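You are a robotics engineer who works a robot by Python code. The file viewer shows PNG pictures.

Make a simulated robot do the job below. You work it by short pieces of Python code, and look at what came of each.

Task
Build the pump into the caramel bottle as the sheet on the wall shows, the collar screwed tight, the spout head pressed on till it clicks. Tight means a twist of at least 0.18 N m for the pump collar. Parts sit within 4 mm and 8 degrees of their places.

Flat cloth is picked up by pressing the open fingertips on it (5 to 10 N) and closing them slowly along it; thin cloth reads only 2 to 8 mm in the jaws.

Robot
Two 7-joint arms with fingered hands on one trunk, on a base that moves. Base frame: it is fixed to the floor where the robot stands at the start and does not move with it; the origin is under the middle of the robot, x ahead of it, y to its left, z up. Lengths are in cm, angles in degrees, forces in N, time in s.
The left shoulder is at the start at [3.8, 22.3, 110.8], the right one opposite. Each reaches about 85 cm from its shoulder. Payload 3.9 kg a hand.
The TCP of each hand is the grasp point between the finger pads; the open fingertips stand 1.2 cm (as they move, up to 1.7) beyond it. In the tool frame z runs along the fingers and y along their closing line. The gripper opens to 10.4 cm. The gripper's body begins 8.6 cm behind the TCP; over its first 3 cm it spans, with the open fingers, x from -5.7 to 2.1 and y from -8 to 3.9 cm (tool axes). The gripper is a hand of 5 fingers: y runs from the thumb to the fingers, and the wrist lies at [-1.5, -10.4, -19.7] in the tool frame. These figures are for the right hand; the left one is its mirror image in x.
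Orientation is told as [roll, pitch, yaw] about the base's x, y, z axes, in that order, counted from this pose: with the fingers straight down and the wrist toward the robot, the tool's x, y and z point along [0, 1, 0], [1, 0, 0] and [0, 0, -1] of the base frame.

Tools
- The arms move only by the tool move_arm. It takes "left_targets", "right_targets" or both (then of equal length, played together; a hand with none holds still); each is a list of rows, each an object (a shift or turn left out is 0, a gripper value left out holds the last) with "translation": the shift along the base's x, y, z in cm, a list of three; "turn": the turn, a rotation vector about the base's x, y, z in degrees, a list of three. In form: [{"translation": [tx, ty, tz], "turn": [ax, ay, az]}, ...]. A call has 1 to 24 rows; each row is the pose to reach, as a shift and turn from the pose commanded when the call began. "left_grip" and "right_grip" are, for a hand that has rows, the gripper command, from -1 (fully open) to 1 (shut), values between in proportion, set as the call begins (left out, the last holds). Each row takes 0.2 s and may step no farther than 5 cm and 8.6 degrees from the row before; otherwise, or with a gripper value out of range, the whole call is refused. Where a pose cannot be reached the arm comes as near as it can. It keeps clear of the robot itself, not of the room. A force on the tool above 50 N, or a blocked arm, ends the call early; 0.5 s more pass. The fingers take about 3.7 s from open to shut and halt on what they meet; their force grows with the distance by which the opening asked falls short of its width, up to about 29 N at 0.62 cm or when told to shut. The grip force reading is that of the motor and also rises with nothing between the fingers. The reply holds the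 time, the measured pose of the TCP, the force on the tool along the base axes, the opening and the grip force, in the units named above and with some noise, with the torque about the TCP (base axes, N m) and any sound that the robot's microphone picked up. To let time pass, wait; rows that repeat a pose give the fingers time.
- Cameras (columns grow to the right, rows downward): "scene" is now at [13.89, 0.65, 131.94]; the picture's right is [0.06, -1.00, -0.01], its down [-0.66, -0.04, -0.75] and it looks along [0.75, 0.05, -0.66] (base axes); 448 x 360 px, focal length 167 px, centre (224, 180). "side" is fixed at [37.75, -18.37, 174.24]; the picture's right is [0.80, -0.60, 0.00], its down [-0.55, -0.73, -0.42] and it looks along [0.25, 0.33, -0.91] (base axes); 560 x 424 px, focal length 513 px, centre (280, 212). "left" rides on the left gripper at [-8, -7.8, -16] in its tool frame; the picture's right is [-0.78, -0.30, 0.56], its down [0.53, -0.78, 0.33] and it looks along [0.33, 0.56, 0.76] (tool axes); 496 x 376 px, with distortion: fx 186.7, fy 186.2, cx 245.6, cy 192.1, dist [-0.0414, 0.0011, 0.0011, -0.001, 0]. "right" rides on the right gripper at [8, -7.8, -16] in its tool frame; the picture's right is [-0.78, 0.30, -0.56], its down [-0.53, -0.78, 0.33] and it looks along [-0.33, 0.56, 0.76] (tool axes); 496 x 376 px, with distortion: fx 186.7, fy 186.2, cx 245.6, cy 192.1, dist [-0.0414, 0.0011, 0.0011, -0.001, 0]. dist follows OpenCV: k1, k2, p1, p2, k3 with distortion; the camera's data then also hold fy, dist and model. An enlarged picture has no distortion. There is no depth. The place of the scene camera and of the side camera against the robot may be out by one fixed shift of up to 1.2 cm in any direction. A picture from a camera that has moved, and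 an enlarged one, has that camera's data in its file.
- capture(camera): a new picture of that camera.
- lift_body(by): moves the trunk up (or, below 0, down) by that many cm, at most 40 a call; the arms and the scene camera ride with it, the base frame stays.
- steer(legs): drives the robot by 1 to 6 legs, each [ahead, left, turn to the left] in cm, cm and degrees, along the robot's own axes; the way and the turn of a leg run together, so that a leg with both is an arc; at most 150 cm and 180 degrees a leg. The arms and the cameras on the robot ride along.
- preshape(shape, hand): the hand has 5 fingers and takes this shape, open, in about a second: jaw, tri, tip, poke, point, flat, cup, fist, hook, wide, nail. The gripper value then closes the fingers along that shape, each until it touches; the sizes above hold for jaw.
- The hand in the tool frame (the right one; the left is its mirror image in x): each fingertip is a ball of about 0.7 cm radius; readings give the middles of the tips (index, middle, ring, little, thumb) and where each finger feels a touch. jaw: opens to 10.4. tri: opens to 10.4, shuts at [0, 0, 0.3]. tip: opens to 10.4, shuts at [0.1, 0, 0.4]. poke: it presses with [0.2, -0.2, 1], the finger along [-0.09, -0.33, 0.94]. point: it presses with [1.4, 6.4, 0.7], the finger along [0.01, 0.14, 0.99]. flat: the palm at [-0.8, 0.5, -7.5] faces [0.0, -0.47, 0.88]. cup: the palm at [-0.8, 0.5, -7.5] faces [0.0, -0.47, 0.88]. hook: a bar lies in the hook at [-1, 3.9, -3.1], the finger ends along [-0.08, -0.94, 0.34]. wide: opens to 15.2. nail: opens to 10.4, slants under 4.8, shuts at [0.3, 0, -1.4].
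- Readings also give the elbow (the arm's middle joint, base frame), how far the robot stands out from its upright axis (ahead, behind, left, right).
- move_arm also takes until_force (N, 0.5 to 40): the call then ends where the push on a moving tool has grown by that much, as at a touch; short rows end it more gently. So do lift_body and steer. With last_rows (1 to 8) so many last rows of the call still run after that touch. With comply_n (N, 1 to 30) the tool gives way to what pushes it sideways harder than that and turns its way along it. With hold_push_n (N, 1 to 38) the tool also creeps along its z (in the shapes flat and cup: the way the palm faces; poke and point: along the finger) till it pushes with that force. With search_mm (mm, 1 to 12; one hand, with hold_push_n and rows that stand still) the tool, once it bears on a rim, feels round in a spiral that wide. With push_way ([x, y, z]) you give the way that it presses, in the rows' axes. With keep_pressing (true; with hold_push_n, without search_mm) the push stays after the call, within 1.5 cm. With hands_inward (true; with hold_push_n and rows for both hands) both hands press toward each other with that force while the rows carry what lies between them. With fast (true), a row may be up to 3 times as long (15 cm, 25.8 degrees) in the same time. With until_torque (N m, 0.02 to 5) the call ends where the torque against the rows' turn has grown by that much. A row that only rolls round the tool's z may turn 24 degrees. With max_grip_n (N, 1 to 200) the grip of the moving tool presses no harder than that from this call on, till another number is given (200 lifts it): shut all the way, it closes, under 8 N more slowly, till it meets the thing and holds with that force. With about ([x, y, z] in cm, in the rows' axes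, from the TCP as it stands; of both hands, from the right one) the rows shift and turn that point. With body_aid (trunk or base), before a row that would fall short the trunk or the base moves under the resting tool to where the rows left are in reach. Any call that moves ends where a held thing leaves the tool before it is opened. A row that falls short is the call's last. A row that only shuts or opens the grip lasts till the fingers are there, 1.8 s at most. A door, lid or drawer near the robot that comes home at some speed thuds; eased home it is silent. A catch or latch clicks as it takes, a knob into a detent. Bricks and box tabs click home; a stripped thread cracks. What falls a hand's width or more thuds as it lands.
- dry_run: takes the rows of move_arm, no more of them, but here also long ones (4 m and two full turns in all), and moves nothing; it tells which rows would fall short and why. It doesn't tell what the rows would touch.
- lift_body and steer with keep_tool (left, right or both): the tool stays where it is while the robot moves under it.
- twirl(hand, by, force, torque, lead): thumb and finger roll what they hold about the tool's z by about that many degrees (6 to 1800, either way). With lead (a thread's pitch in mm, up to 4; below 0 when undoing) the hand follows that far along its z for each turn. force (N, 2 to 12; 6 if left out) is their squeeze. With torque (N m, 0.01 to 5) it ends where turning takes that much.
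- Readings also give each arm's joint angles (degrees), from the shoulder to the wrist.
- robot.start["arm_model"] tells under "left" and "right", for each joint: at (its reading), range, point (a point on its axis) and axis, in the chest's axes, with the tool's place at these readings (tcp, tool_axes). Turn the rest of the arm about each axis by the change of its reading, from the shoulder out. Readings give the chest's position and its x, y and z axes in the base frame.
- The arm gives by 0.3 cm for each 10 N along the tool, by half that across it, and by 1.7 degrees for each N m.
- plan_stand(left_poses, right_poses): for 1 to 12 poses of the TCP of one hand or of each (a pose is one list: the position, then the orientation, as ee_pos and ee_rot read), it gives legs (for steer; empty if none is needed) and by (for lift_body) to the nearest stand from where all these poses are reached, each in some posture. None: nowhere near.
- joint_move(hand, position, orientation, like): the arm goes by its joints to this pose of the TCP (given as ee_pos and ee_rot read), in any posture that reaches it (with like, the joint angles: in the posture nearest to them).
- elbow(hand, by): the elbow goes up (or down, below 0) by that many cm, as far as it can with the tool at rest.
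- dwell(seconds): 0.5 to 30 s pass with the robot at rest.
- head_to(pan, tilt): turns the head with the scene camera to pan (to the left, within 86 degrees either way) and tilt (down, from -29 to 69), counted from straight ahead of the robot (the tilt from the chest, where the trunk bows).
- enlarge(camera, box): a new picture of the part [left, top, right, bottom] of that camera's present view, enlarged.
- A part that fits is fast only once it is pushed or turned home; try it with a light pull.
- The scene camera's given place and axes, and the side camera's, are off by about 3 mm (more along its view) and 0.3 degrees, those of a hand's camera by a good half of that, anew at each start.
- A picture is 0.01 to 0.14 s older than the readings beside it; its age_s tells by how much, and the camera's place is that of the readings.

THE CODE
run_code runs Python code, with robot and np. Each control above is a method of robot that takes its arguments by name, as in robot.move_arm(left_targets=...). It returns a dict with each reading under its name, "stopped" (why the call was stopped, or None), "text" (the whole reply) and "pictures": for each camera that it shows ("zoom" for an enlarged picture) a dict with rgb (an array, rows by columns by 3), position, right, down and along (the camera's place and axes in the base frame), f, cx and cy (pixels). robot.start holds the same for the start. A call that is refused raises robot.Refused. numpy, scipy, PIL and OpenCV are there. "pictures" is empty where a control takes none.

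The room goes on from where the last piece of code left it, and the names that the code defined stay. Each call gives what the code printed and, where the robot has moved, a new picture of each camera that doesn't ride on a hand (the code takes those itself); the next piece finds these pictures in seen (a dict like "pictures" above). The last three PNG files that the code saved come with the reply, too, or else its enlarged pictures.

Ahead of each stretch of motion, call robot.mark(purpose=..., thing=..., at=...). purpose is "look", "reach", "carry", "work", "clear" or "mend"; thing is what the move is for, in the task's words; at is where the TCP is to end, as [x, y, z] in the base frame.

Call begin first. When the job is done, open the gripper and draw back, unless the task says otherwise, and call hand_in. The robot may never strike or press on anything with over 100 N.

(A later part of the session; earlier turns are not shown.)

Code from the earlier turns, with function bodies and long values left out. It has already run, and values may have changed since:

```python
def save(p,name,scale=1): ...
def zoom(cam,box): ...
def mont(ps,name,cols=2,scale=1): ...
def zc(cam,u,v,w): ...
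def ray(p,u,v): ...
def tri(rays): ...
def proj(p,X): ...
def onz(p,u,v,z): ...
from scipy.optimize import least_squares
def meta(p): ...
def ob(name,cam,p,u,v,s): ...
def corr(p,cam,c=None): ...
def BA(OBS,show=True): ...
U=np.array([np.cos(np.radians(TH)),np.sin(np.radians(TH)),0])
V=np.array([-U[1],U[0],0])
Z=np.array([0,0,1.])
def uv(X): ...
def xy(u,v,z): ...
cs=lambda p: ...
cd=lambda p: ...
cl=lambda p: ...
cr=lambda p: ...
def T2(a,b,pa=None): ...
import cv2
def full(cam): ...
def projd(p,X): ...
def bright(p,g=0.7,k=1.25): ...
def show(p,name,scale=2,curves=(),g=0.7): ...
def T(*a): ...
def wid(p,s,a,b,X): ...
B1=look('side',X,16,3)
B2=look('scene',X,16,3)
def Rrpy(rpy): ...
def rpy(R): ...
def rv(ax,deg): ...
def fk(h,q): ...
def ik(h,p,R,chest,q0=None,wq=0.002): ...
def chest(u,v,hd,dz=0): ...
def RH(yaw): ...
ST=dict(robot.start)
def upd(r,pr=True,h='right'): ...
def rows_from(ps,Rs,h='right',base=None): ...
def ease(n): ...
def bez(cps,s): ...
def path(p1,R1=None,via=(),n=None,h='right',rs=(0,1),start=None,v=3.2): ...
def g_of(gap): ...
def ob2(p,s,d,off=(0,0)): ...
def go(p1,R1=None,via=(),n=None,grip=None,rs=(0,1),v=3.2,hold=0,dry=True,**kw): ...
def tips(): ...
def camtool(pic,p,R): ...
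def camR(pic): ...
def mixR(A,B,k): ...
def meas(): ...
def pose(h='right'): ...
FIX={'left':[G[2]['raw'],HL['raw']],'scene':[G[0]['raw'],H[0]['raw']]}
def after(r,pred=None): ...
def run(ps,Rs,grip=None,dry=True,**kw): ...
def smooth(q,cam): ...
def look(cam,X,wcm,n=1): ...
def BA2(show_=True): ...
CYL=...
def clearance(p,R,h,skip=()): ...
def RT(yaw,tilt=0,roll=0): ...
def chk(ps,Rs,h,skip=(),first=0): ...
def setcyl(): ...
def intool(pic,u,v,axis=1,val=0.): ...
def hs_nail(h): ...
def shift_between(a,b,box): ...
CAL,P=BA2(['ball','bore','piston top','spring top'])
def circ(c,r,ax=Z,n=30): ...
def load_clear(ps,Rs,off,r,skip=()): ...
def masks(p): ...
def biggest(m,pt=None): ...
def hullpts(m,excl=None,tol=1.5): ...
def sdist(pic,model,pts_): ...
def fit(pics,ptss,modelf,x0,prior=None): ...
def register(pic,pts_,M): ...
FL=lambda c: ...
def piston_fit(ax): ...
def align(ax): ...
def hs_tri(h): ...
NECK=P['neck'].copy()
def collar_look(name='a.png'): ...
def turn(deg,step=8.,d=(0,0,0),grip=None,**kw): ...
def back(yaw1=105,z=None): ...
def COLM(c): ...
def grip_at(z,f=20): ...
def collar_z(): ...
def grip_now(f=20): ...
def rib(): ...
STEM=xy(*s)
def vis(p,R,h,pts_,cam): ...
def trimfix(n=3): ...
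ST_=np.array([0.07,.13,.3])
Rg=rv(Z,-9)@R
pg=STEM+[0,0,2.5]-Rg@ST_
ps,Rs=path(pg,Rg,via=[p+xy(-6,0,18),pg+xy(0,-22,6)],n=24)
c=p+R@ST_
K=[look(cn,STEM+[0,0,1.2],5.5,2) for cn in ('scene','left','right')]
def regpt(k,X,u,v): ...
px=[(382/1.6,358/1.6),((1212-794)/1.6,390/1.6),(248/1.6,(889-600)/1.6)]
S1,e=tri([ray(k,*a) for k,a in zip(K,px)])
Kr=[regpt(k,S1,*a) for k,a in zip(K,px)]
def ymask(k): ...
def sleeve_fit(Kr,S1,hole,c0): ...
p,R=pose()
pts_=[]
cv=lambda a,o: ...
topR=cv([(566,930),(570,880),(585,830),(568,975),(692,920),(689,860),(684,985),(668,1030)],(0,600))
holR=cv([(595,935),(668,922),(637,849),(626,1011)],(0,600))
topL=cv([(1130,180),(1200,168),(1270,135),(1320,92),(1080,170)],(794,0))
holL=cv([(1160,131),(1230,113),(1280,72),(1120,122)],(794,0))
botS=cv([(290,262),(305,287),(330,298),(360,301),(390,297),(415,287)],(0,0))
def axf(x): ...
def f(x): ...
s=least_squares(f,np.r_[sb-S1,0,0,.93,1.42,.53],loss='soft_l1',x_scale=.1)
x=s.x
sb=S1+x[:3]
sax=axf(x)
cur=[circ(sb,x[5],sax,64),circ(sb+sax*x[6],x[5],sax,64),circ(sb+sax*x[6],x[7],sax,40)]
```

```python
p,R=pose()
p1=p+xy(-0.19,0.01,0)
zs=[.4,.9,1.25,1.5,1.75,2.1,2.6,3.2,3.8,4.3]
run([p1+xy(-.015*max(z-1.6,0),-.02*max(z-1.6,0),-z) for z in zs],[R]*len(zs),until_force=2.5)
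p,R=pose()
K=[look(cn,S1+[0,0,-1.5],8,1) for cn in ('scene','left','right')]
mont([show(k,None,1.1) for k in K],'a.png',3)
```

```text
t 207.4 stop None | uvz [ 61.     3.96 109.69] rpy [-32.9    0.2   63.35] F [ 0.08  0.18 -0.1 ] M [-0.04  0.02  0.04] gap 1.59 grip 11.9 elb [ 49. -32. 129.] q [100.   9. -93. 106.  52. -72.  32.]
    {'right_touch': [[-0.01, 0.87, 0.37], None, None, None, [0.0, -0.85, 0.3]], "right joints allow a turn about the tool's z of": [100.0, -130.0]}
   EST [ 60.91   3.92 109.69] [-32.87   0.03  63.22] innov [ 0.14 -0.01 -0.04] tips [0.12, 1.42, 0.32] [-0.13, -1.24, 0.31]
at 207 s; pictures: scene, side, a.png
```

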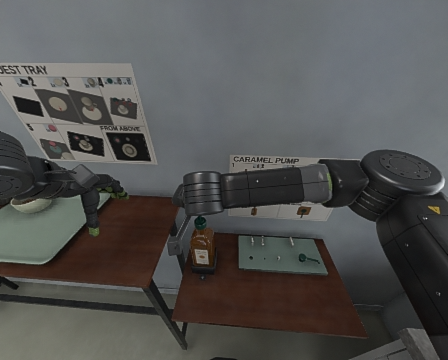

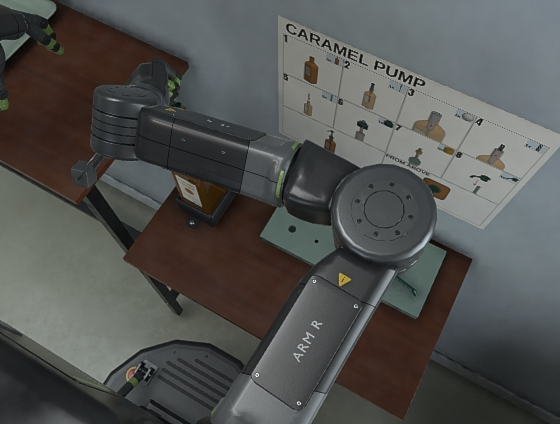

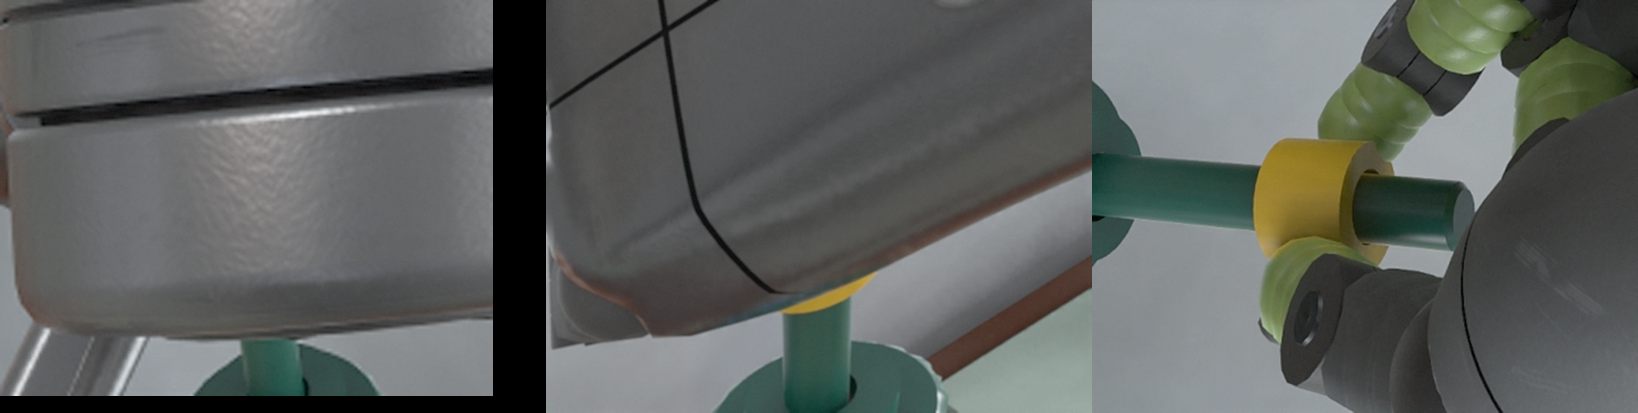

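```python
p,R=pose()
robot.mark(purpose='clear',thing='yellow sleeve',at=(p+[0,0,4]).tolist())
run([p],[R],grip=g_of(3.8),max_grip_n=30)
K=[look(cn,S1+[0,0,-4],10,1) for cn in ('scene','left','right')]
mont([show(k,None,1.1) for k in K],'a.png',3)
HD_=P['head'].copy();print(uv(HD_))
p,R=pose()
for yaw,roll in ((33,0),(125,20)):
    Rg=RT(yaw,0,roll);pg=np.r_[HD_[:2],81.45]-Rg@[0,0,.35]
    ps,Rs=path(pg+[0,0,4],Rg,via=[p+xy(0,0,14),p+xy(-2,-32,8),pg+xy(-2,0,18)],rs=(.15,.9),n=24)
    chk(ps,Rs,2.6);print(clearance(pg,Rg,2.6,skip=('head',)))
    R2=RT(yaw-81,0,roll)
    print(yaw,robot.dry_run(right_targets=rows_from(ps[1::2]+[pg,pg+[0,0,15],xy(60,-15,116),S1+[0,0,5],S1+[0,0,-3]],Rs[1::2]+[Rg,Rg,RT(yaw-40,0,roll),R2,R2]))['text'][:500])
```

```text
t 209.1 stop None | uvz [ 60.98   3.97 109.72] rpy [-32.9    0.2   63.35] F [-0.23  0.21  0.5 ] M [ 0.03  0.04 -0.02] gap 3.95 grip 0.0 elb [ 49. -32. 129.] q [100.   9. -93. 106.  52. -72.  32.]
    {'left_mean force': [0.11, -0.03, -0.07], 'right_mean force': [0.1, 0.02, 0.0], "right joints allow a turn about the tool's z of": [100.0, -130.0]}
   EST [ 60.94   3.92 109.69] [-32.87   0.07  63.25] innov [0.09 0.01 0.01] tips [-0.04, 2.6, 0.31] [-0.02, -2.67, 0.36]
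[ 63.87 -35.5   81.89]
rows 24 min clearance (('stem', 0.88), 2)
[('cr20', 1.32), ('cr21', 1.74), ('spout', 3.01)]
33 every row is in reach
right fingertips at the last pose, as now bent (base frame): [[56.6, 27.4, 107.9], [53.5, 27.9, 113.1], [52.5, 26.5, 114.0], [52.0, 25.4, 114.6], [51.7, 29.6, 108.0]]
rows 24 min clearance (('stem', 0.88), 2)
[('spout', 2.29), ('cr20', 4.63), ('wall', 4.73)]
125 every row is in reach
right fingertips at the last pose, as now bent (base frame): [[55.3, 30.8, 107.9], [53.2, 28.4, 113.1], [54.3, 27.7, 114.5], [55.1, 27.2, 115.5], [53.3, 25.9, 108.0]]
at 209 s; pictures: scene, side, a.png
```

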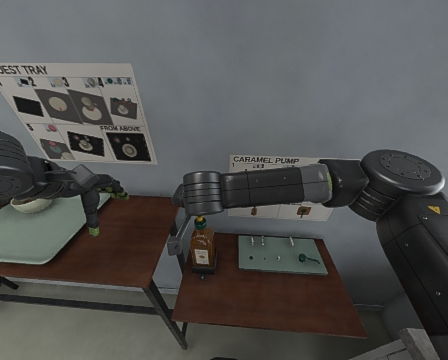

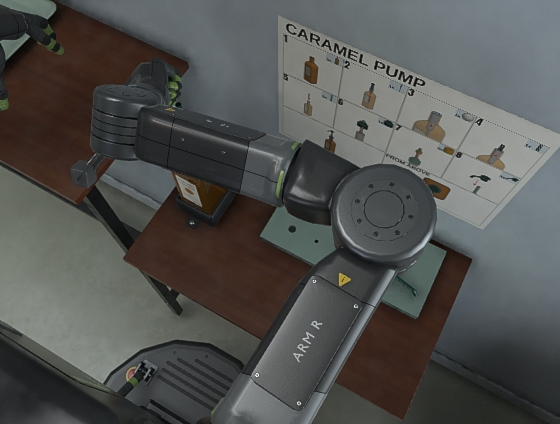

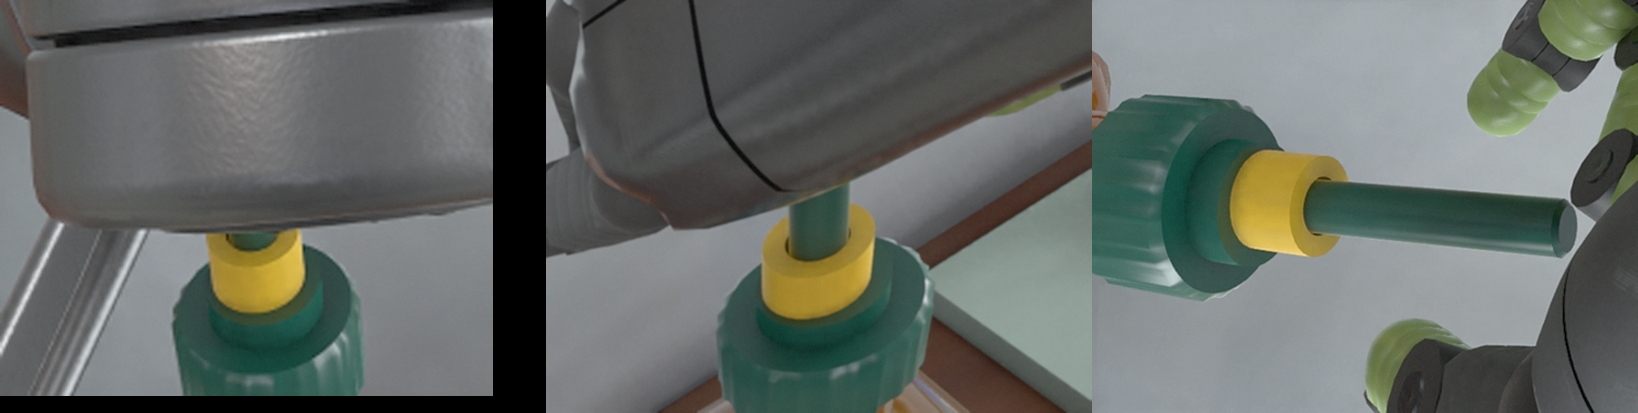

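```python
p,R=pose()
Rg=RT(127,0,16);pH=np.r_[HD_[:2],81.45]-Rg@[0.03,0,.33]
ps,Rs=path(pH+[0,0,3.5],Rg,via=[p+xy(0,0,14),p+xy(-2,-32,8),pH+xy(-2,0,18)],rs=(.15,.9),n=24)
robot.mark(purpose='reach',thing='spout head',at=pH.tolist())
if chk(ps,Rs,2.6)>.7: run(ps,Rs)
trimfix(1)
p,R=pose()
K=[look(c,HD_+xy(0,-1.5,-.7),10,2) for c in ('scene','right','side')]
cur=[circ(HD_,1.3),circ(HD_+[0,0,-.2],1.465),circ(HD_+[0,0,-.9],1.465),circ(np.r_[HD_[:2],79.63],1.065)]
mont([show(k,None,1.6,cur) for k in K],'a.png',2)
KS=[look(c,np.r_[NECK[:2],109],8,2) for c in ('scene','left','side')]
mont([show(k,None,1) for k in KS],'b.png',3)
```

```text
rows 24 min clearance (('stem', 0.88), 2)
t 215.1 stop None | uvz [ 63.6  -35.4   85.16] rpy [-16.    -0.3  126.75] F [-0.83  0.59  0.6 ] M [-0.02  0.01 -0.01] gap 3.98 grip 0.2 elb [ 38. -52. 114.] q [  66.   48.  -82.   62.  121.  -78. -128.]
    {"right joints allow a turn about the tool's z of": [90.0, -70.0]}
   EST [ 63.77 -35.52  85.24] [-16.01  -0.06 126.93] innov [-0.17  0.08 -0.14] tips [-0.04, 2.6, 0.31] [-0.02, -2.67, 0.36]
at 215 s; pictures: scene, side, a.png, b.png
```

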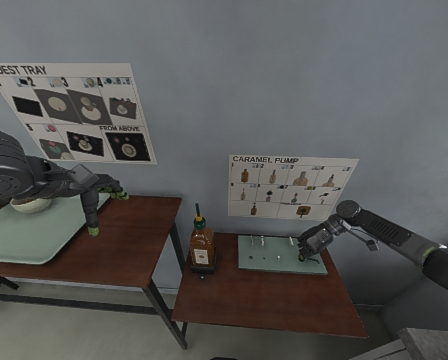

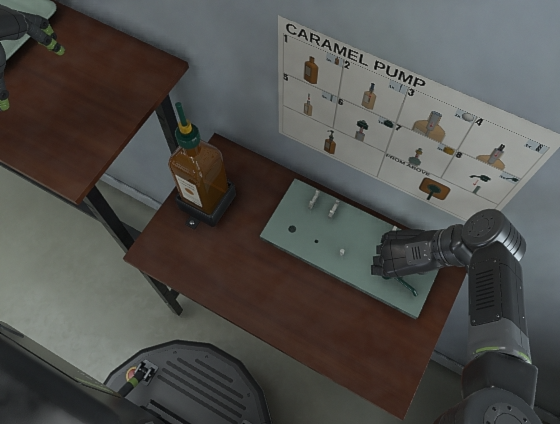

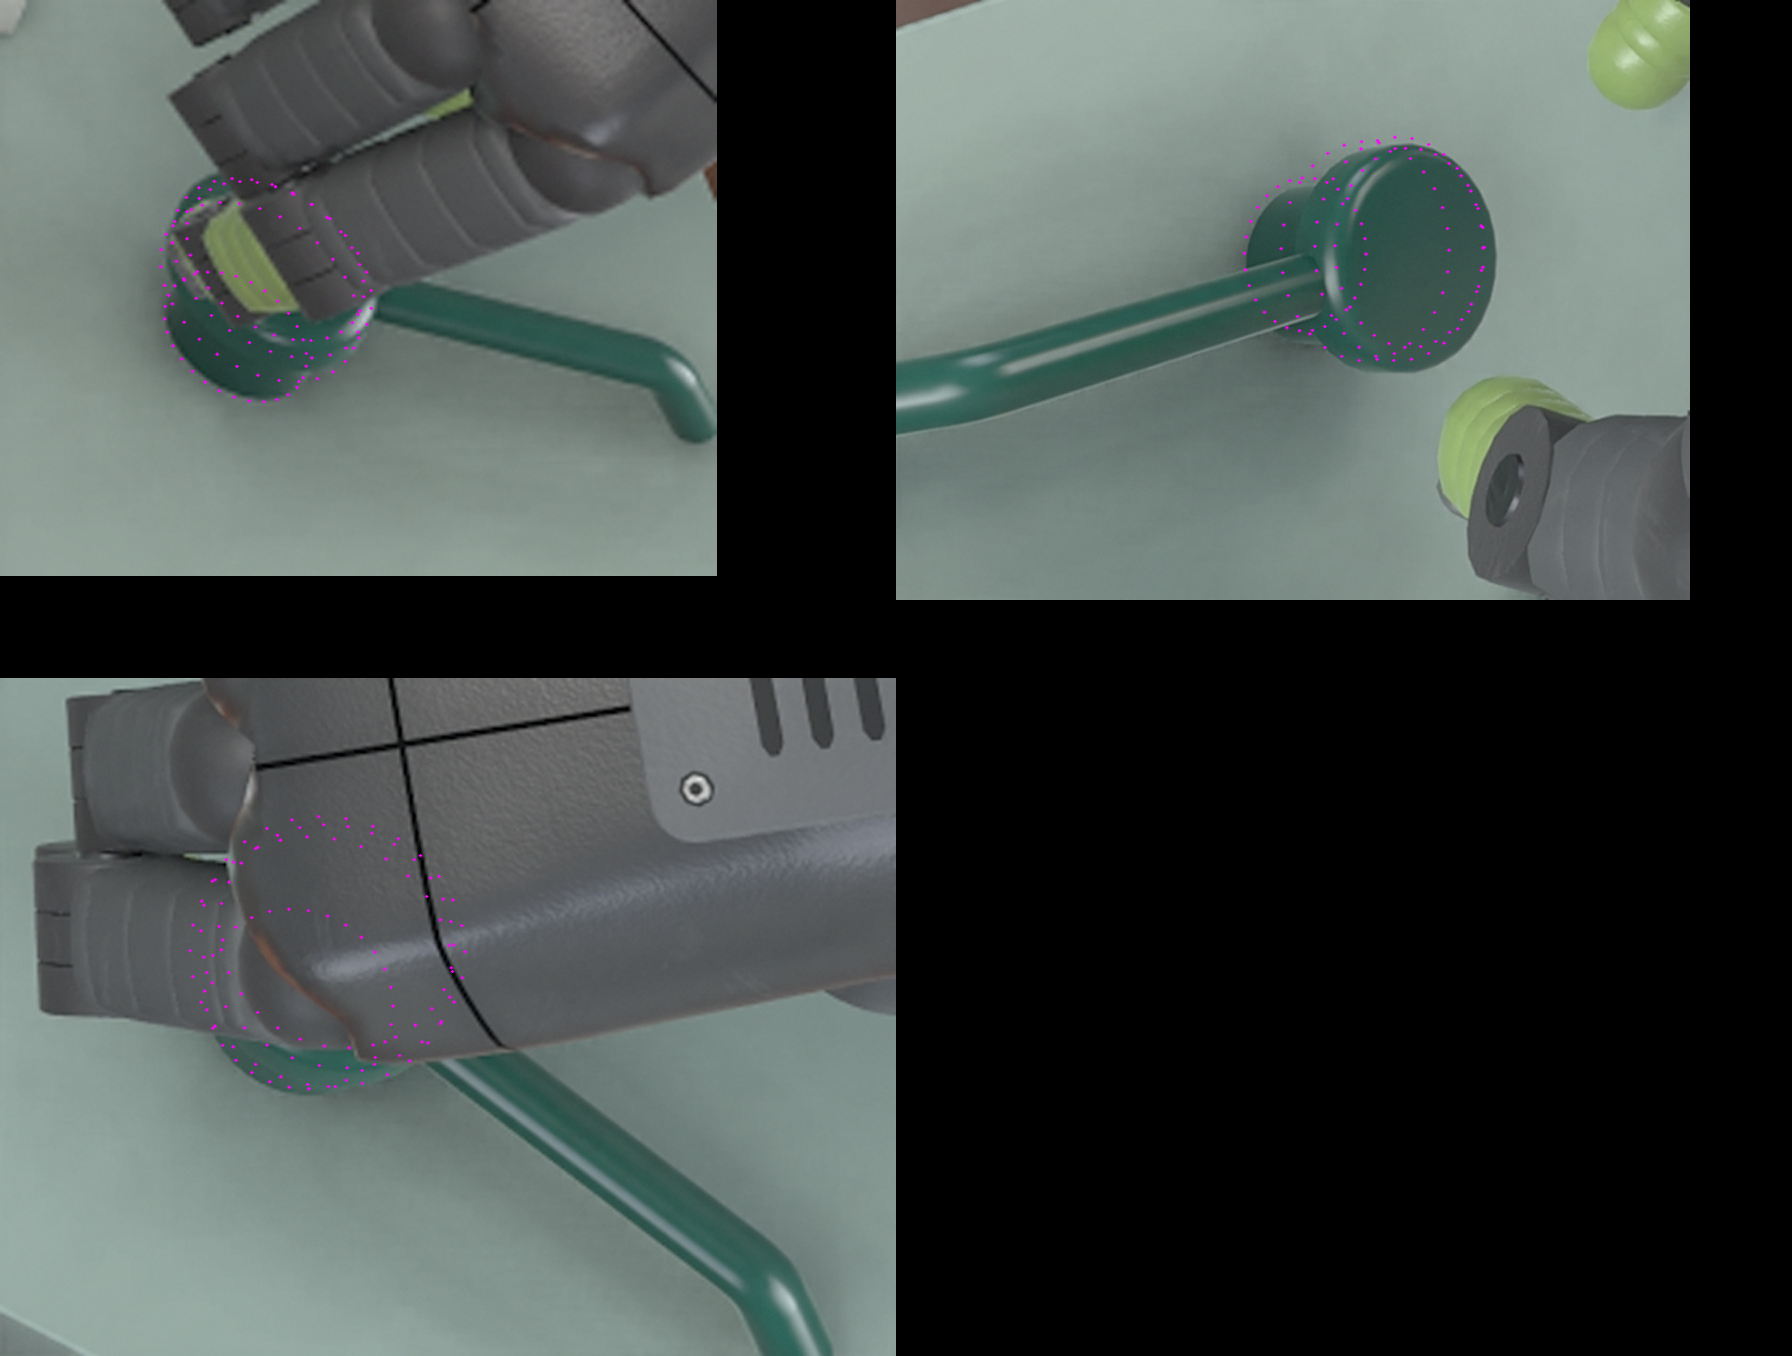

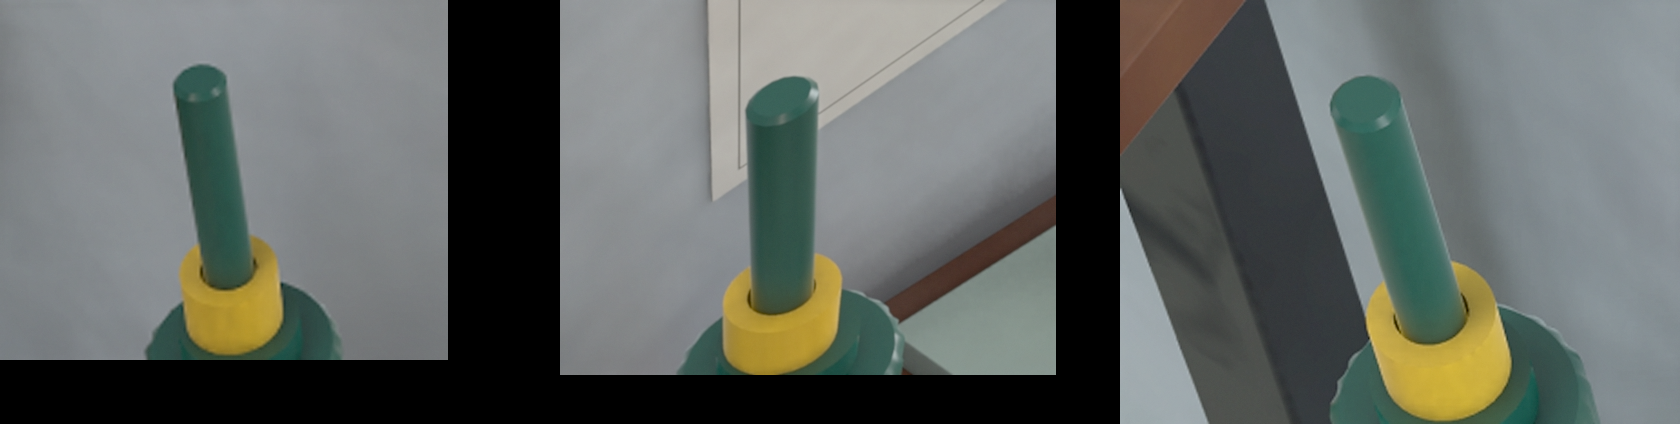

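```python
s,e=T((KS[0],1,200,80),(KS[1],1,782.5-560,96),(KS[2],1,1365-1120,100));print('stem',s,e);STEM=xy(*s)
def HEADM(c,a=Z): return np.vstack([circ(c,1.3,a,48),circ(c-a*.06,1.41,a,48),circ(c-a*.2,1.465,a,48),circ(c-a*.85,1.465,a,48)])
q=cv([(1496,258),(1400,144),(1400,372),(1470,180),(1470,338),(1350,158),(1345,356),(1440,152),(1440,364)],(896,0))
s=least_squares(lambda x:sdist(K[1],HEADM(np.r_[x,81.97]),q),HD_[:2]);Hc=np.r_[s.x,81.97];print(uv(Hc),s.fun)
pH=Hc-[0,0,.48]-Rg@[0.03,-.02,.33]
go(pH,Rg,n=6,until_force=3)
p,R=pose()
run([p],[R],grip=1,max_grip_n=20)
p,R=pose();H0=look('right',p+R@[1,-1,.35],10,1)
if 2.1<ST['right_finger_gap']<3.1 and ST['right_grip_force']>3:
    robot.mark(purpose='carry',thing='spout head',at=(STEM+[0,0,.5]).tolist())
    go(p+xy(0,0,2.8),R,n=5,until_force=6)
p,R=pose();H1=look('right',p+R@[1,-1,.35],10,1)
c=p+R@[.03,-.02,.33]+[0,0,.48]
mont([show(H0,None,1.6),show(H1,None,1.6,[circ(c,1.3),circ(c-[0,0,.85],1.465),circ(c-[0,0,2.3],1.065)])],'a.png')
```

```text
stem [ 61.16   3.97 111.35] [0.06, 0.01, 0.07]
[ 64.02 -35.44  81.97] [-0.86  1.61  1.74 -1.6  -0.23 -0.76 -2.26  0.86  1.23]
t 217.1 stop None | uvz [ 63.93 -35.35  81.75] rpy [-16.1   -0.3  126.75] F [-1.02  0.9  -0.1 ] M [-0.   -0.03 -0.02] gap 3.98 grip 0.1 elb [ 39. -50. 112.] q [  63.   45.  -83.   56.  122.  -77. -133.]
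    {"right joints allow a turn about the tool's z of": [90.0, -70.0]}
   EST [ 63.96 -35.46  81.81] [-16.01  -0.07 126.93] innov [ 0.   -0.   -0.03] tips [-0.04, 2.6, 0.31] [-0.02, -2.67, 0.36]
t 218.6 stop None | uvz [ 63.91 -35.45  81.75] rpy [-16.    -0.3  126.75] F [-0.13 -0.05  1.1 ] M [-0.03 -0.02  0.01] gap 2.33 grip 19.5 elb [ 39. -50. 112.] q [  63.   45.  -83.   56.  122.  -77. -133.]
    {'left_mean force': [0.06, 0.12, -0.09], 'right_mean force': [0.12, 0.15, 0.47], 'right_touch': [[-0.05, 1.51, 0.37], None, None, None, [-0.04, -1.39, 0.26]], "right joints allow a turn about the tool's z of": [90.0, -70.0]}
   EST [ 63.96 -35.48  81.8 ] [-16.    -0.12 126.88] innov [-0.02 -0.06 -0.02] tips [0.04, 1.93, 0.36] [-0.11, -1.86, 0.18]
t 220.2 stop None | uvz [ 63.89 -35.48  84.55] rpy [-16.    -0.3  126.75] F [ 0.23 -0.21 -0.3 ] M [-0.01 -0.01 -0.03] gap 2.3 grip 20.0 elb [ 39. -51. 114.] q [  65.   47.  -82.   61.  121.  -78. -129.]
    {'right_touch': [[-0.04, 1.43, 0.36], None, None, None, [0.02, -1.32, 0.28]], "right joints allow a turn about the tool's z of": [90.0, -70.0]}
   EST [ 63.95 -35.46  84.6 ] [-16.01  -0.15 126.83] innov [-0.02  0.08  0.01] tips [0.04, 1.93, 0.36] [0.03, -1.9, 0.22]
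at 220 s; pictures: scene, side, a.png
```

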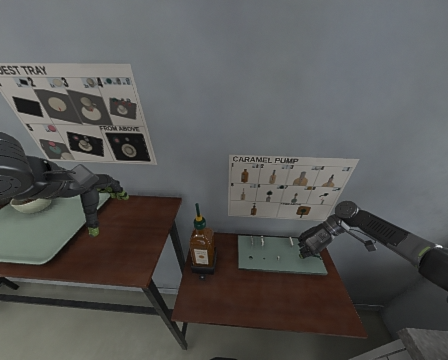

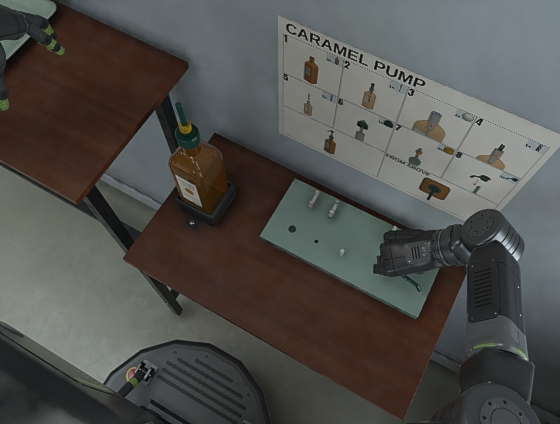

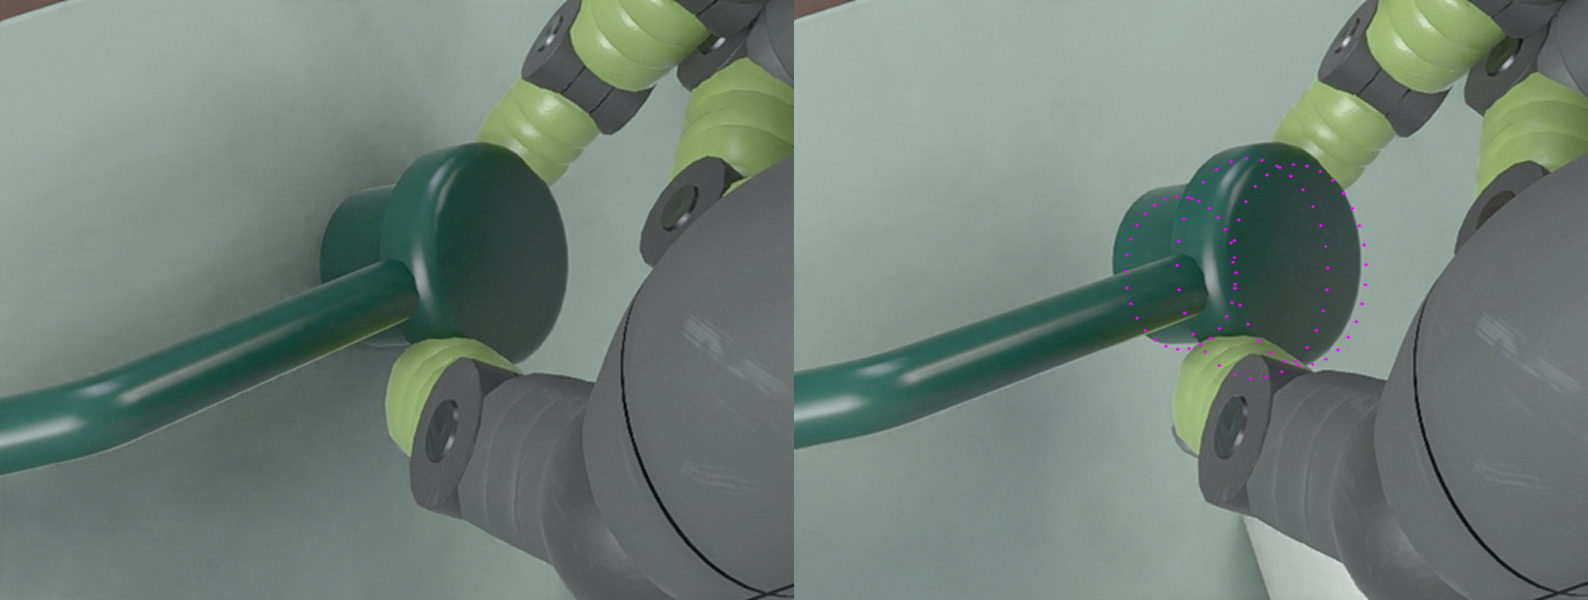

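```python
CYL.pop('head');CYL.pop('spout')
p,R=pose();HT_=np.array([.12,.04,.3])
Rg=rv(Z,-80)@R;pg=STEM+[0,0,3.3]-Rg@HT_
ps,Rs=path(pg,Rg,via=[p+xy(-3,0,18),pg+xy(0,-20,6)],rs=(.1,.95),n=24)
if load_clear(ps,Rs,HT_+R.T@[0,0,-1.9],1.1)>.8 and chk(ps,Rs,1.9)>.8: run(ps,Rs)
trimfix(1)
p,R=pose();c=p+R@HT_+[0,0,.48]
K=[look(cn,STEM+xy(-1.5,0,1.8),10,2) for cn in ('scene','left','right','side')]
cur=[circ(c,1.3),circ(c-[0,0,2.3],1.065),circ(STEM,.42)]
mont([show(k,None,1.6,cur) for k in K],'a.png',2)
```

```text
load clearance (np.float64(1.35), 'stem', 23)
rows 24 min clearance (('stem', 2.73), 23)
t 225.9 stop None | uvz [ 61.12   3.87 114.88] rpy [-15.8    0.    47.15] F [-0.66 -1.24 -1.2 ] M [ 0.03 -0.    0.01] gap 2.34 grip 19.9 elb [ 48. -31. 134.] q [108.   9. -90.  97.  72. -72.  41.]
    {'right_touch': [[0.05, 1.55, 0.46], None, None, None, [0.22, -1.36, 0.25]], "right joints allow a turn about the tool's z of": [100.0, -120.0]}
   EST [ 61.14   3.9  114.97] [-15.96  -0.1   46.9 ] innov [-0.07 -0.04 -0.  ] tips [0.0, 1.76, 0.38] [0.21, -1.91, 0.34]
at 226 s; pictures: scene, side, a.png
```

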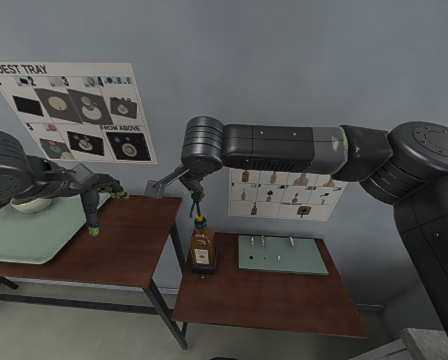

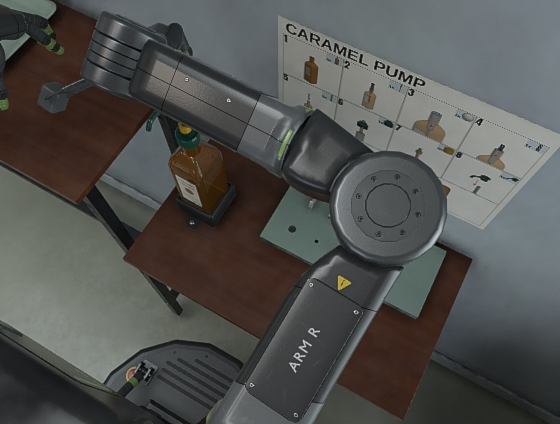

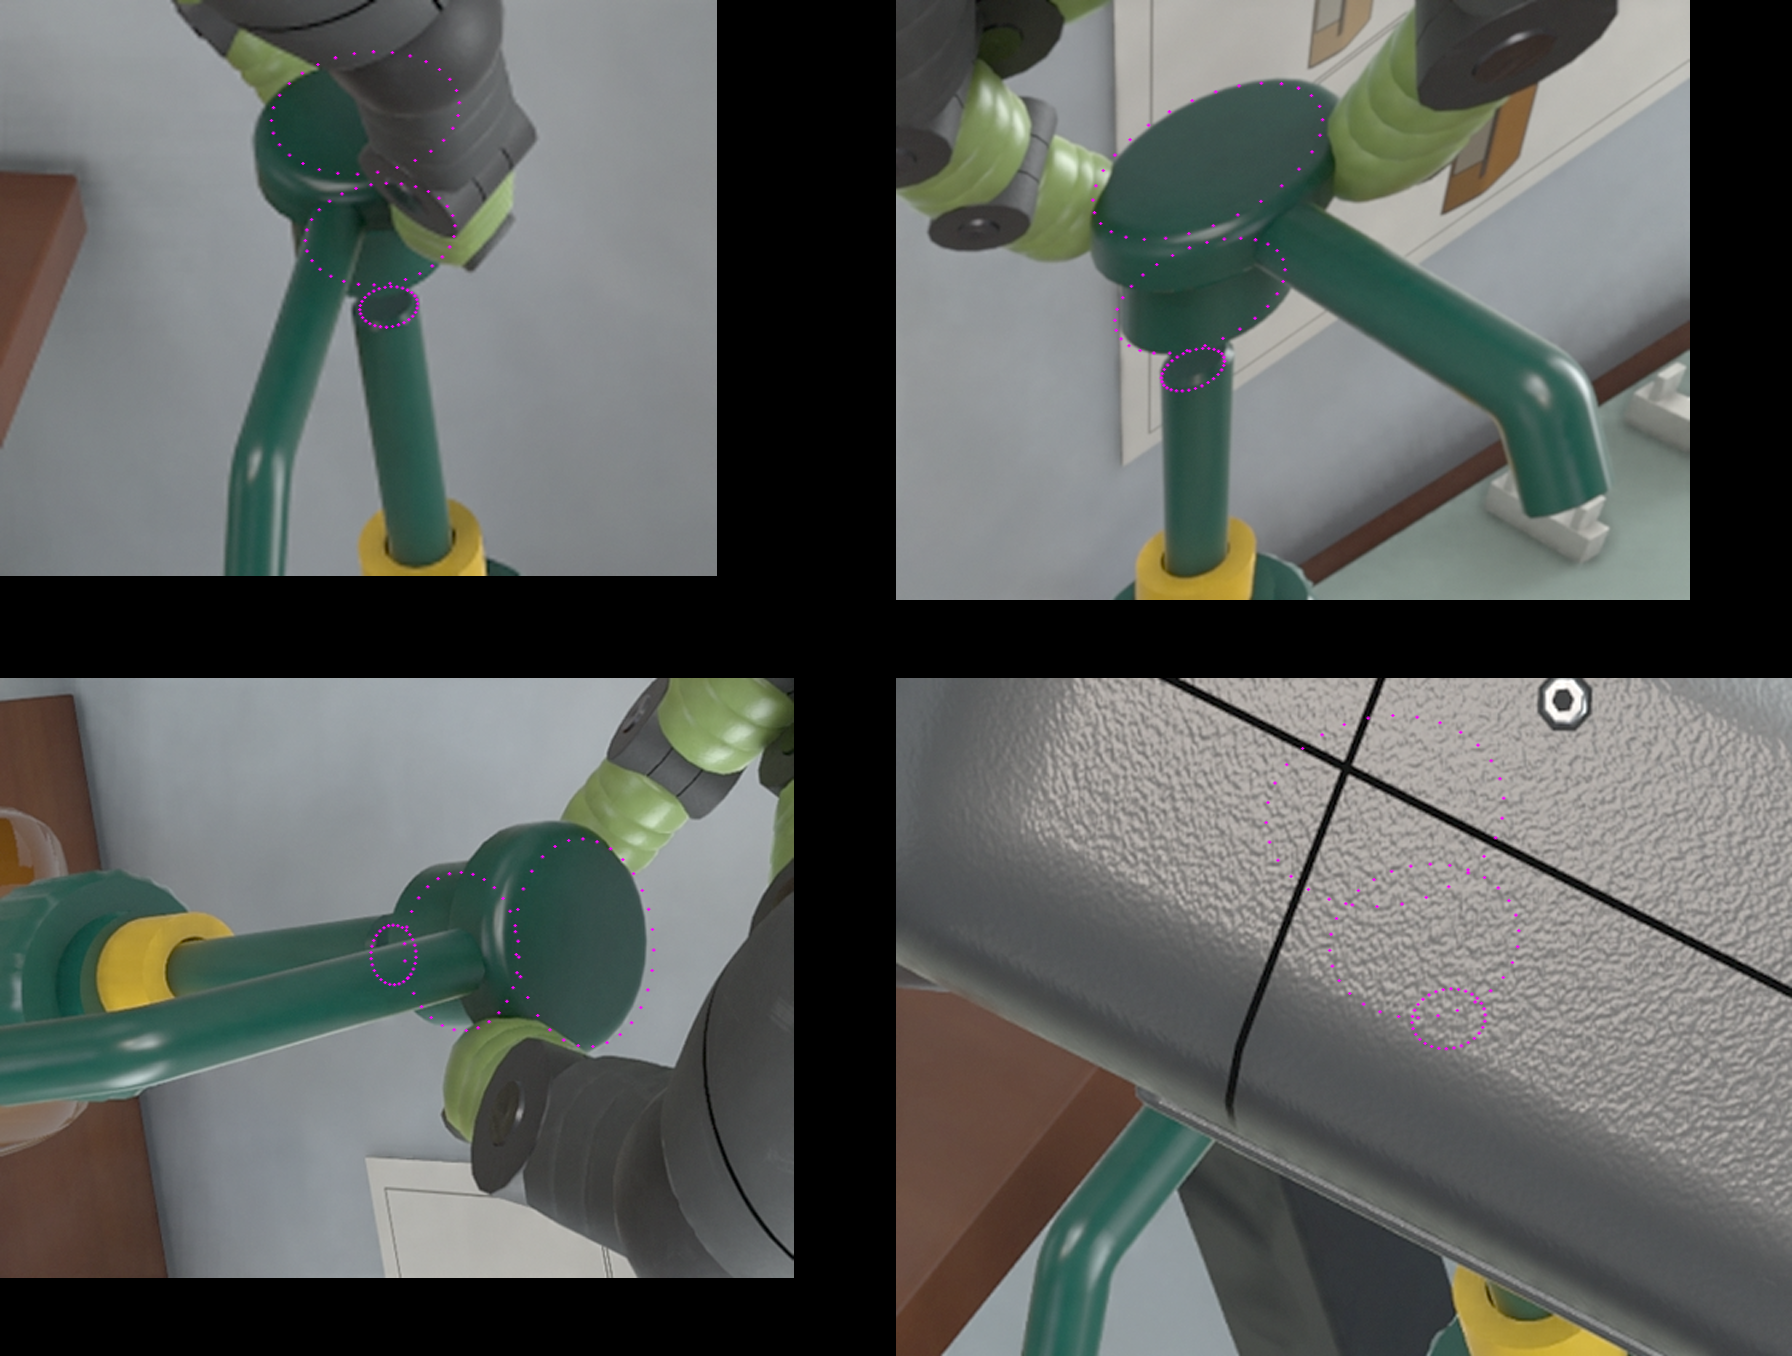

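```python
def gedge(k,thr=1.32):
    a=cv2.GaussianBlur(np.array(k['rgb'],np.float32),(0,0),.7);r,g,b=a[...,0],a[...,1],a[...,2]
    m=(g>thr*r)&(b>0.62*g)&(b<1.02*g)
    m=cv2.morphologyEx(m.astype(np.uint8),cv2.MORPH_CLOSE,np.ones((3,3)));m=cv2.morphologyEx(m,cv2.MORPH_OPEN,np.ones((3,3)))
    cs_,_=cv2.findContours(m,cv2.RETR_LIST,cv2.CHAIN_APPROX_NONE);c=np.vstack([x[:,0] for x in cs_ if len(x)>120])[::2].astype(float)
    from scipy.ndimage import map_coordinates as mc
    mb=cv2.GaussianBlur(m.astype(np.float32),(0,0),2);gy,gx=np.gradient(mb)
    n=-np.c_[mc(gx,c.T[::-1],order=1),mc(gy,c.T[::-1],order=1)];n/=np.linalg.norm(n,axis=1)[:,None]+1e-9
    ts=np.arange(-3,5.01,.25);out=[]
    for q,d in zip(c,n):
        if min(q)<6 or q[0]>m.shape[1]-7 or q[1]>m.shape[0]-7: continue
        L_=q+ts[:,None]*d;pr=mc(r,L_.T[::-1],order=1);o=a[int(round(L_[-1,1])),int(round(L_[-1,0]))]
        if pr[-1]<pr[0]*1.8+8 or o.max()>1.35*o.min(): continue
        gr=np.gradient(pr);i=np.argmax(gr);w=np.maximum(gr-gr[i]*.5,0);out.append(q+d*(w@ts/w.sum())+.5)
    return np.array(out)
def headparts(c,a,az,G):
    rc,hc,rh,ht,rs,zs,sl,Ls=G
    d=rv(Z,az)@U;d=d-a*(d@a);d/=np.linalg.norm(d)
    cap=np.vstack([circ(c,rc-.2,a,40),circ(c-a*.06,rc-.06,a,40),circ(c-a*.2,rc,a,40),circ(c-a*hc,rc,a,40)])
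    hub=np.vstack([circ(c-a*.5,rh,a,40),circ(c-a*ht,rh,a,40)])
    e=d-a*sl;e/=np.linalg.norm(e);s0=c-a*zs;s1=s0+e*Ls
    def cc(p,ax): 
        u_=np.cross(ax,a);u_/=np.linalg.norm(u_);v_=np.cross(ax,u_);t=np.linspace(0,2*np.pi,24,endpoint=False)[:,None];return p+rs*(np.cos(t)*u_+np.sin(t)*v_)
    return [cap,hub,np.vstack([cc(s0+e,e),cc(s1,e)])]
def usd(k,parts,q): return np.min([sdist(k,M,q) for M in parts],0)
def circ(c,r,ax=Z,n=30):
    ax=np.array(ax)/np.linalg.norm(ax);a=np.cross(ax,U);a/=np.linalg.norm(a);b=np.cross(ax,a);t=np.linspace(0,2*np.pi,n,endpoint=False)[:,None]
    return c+r*(np.cos(t)*a+np.sin(t)*b)
G0=np.array([1.465,.85,1.065,2.3,.37,.43,.043,5.7])
Kc=[B1,B2];Qc=[gedge(k,1.4) for k in Kc];c0=xy(64.02,-35.57,81.91)
Qc=[q[np.abs(usd(k,headparts(c0,Z,-101,G0),q))<5] for k,q in zip(Kc,Qc)]
s=least_squares(lambda x:np.concatenate([usd(k,headparts(c0+x[:3],Z,x[3],np.r_[x[4:],5.7]),q) for k,q in zip(Kc,Qc)]+[(x[4:]-G0[:7])*5]),np.r_[0,0,0,-101,G0[:7]],loss='cauchy',x_scale=np.r_[[.1]*3,1,[.1]*7])
G=np.r_[s.x[4:],5.7];print(s.x,np.median(np.abs(s.fun)),[len(q) for q in Qc])
def tiltax(t): a=Z+t[0]*U+t[1]*V;return a/np.linalg.norm(a)
def head_fit(c0,az0,cams=('scene','left','right'),stem=None,name='a.png',ctr=None,w=9):
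    stem=STEM if stem is None else stem
    K=[look(cn,c0+xy(-1.5,0,-2.2) if ctr is None else ctr,w,2) for cn in cams];Q=[gedge(k) for k in K]
    def parts(x):
        sa=tiltax(x[6:8]);return headparts(c0+x[:3],tiltax(x[3:5]),x[5],G)+[np.vstack([circ(stem,.42,sa),circ(stem-sa*.08,.487,sa),circ(stem-sa*4.9,.487,sa)])]
    x=np.r_[0,0,0,0,0,az0,.015,.02,np.zeros(2*len(K))]
    for thr,fs in ((18,5),(7,2),(3,1)):
        Pp=parts(x);Qs=[q[np.abs(usd(k,Pp,q-x[8+2*i:10+2*i]))<thr] for i,(k,q) in enumerate(zip(K,Q))]
        def f(x):
            Pp=parts(x);return np.concatenate([usd(k,Pp,q-x[8+2*i:10+2*i]) for i,(k,q) in enumerate(zip(K,Qs))]+[x[8:]/6])
        s=least_squares(f,x,loss='cauchy',f_scale=fs,x_scale=np.r_[[.1]*3,.02,.02,1,.02,.02,[3]*(2*len(K))],max_nfev=25);x=s.x
    sd=np.sqrt(np.diag(np.linalg.inv(s.jac.T@s.jac)));a=tiltax(x[3:5]);c=c0+x[:3];hb=c-a*G[3]
    print('top',uv(c),'hub bottom rel stem',uv(hb-stem),'sd',sd[:3],'tilt',np.degrees(x[3:5]),'az',round(x[5],2),'stem lean',np.degrees(x[6:8]),'off',x[8:],'res',np.median(np.abs(s.fun)).round(2),[len(q) for q in Qs])
    ims=[]
    for i,k in enumerate(K):
        k=dict(k);k['cx']+=x[8+2*i];k['cy']+=x[9+2*i];im=show(k,None,1.4,parts(x))
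        for q in Qs[i][::2]: cv2.circle(im,(int(q[0]*1.4),int(q[1]*1.4)),1,(0,255,255),-1)
        ims.append(im)
    mont(ims,name,2);return c,a,x[5],hb,tiltax(x[6:8])
hc,ha,haz,hb,sa=head_fit(c+xy(-.1,.03,0),179)
```

```text
[   0.02   -0.03    0.04 -101.01    1.47    0.8     1.08    2.37    0.38
    0.51    0.04] 0.15586710889402156 [228, 233]
top [ 60.98   3.97 115.03] hub bottom rel stem [-0.17  0.03  1.31] sd [0.01 0.   0.01] tilt [-0.35 -0.56] az 177.95 stem lean [0.2  1.33] off [-3.13 -2.04  3.07 -9.33  1.9  -5.37] res 0.28 [356, 415, 266]
at 226 s; pictures: a.png
```

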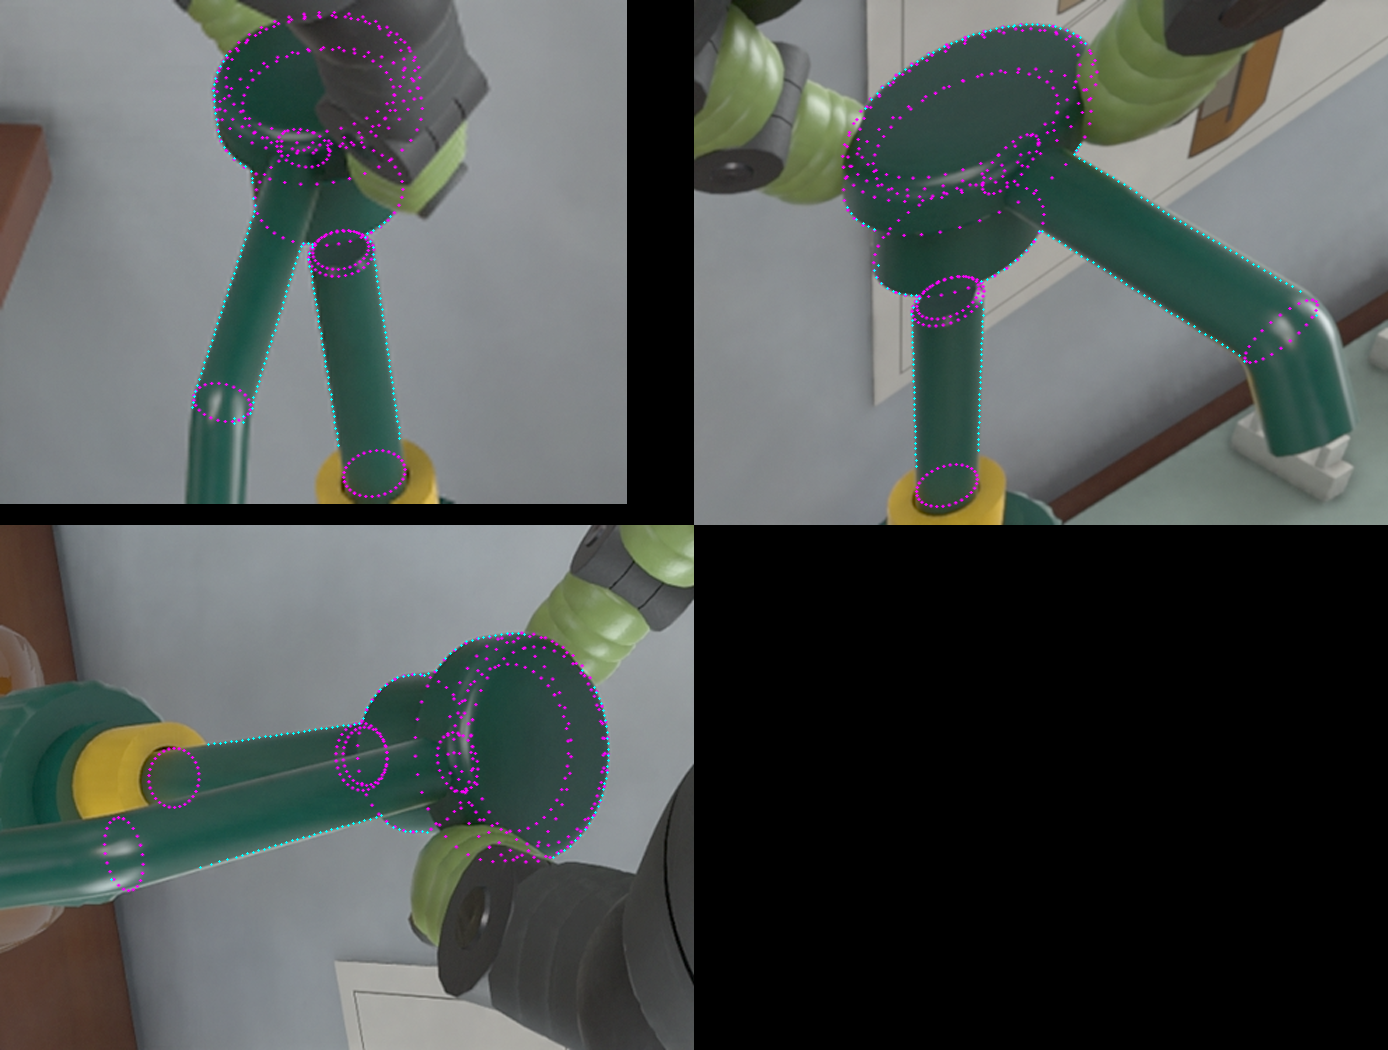

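```python
p,R=pose()
Q=align(ha);Q=rv(U,-0.6)@Q
ht=R.T@(hb-p);R1=Q@R
p1=STEM-R1@ht
zs=[-.9,-.5,-.2,.05,.3,.55,.8,1.05,1.3,1.55,1.8,2.05]
r=run([p1+xy(0,-.02*max(z,0),-z) for z in zs],[R1]*len(zs),until_force=4)
p,R=pose();print('depth',p1[2]-p[2]);P1=p1
hc,ha,haz,hb,sa=head_fit(p+R@ht+Z*G[3],178,w=10)
```

```text
t 228.1 stop stopped in row 9 (right hand): the force on the tool changed by as much as was asked; the commanded pose now lies on the row's line, as far along as the tool got | uvz [ 61.27   3.88 113.03] rpy [-16.6    1.1   46.95] F [-1.19 -0.46 -0.7 ] M [-0.01 -0.02  0.01] gap 2.34 grip 20.0 elb [ 48. -31. 133.] q [108.   8. -92.  97.  71. -72.  42.]
    {'right_touch': [[-0.06, 1.47, 0.33], None, None, None, [-0.03, -1.45, 0.32]], "right joints allow a turn about the tool's z of": [100.0, -110.0], 'stopped in row 9 (right hand)': "the force on the tool changed by as much as was asked; the commanded pose now lies on the row's line, as far along as the tool got"}
   EST [ 61.27   3.88 113.  ] [-16.64   1.19  46.87] innov [-0.05  0.    1.38] tips [0.05, 1.88, 0.38] [-0.02, -1.99, 0.2]
depth 0.6656875737739796
top [ 61.19   4.02 113.13] hub bottom rel stem [-0.02 -0.01 -0.59] sd [0.02 0.01 0.02] tilt [1.12 1.71] az 181.92 stem lean [0.61 1.23] off [ -1.27  -3.86   3.14 -11.79   1.27   2.11] res 0.23 [254, 352, 237]
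at 228 s; pictures: scene, side, a.png
```

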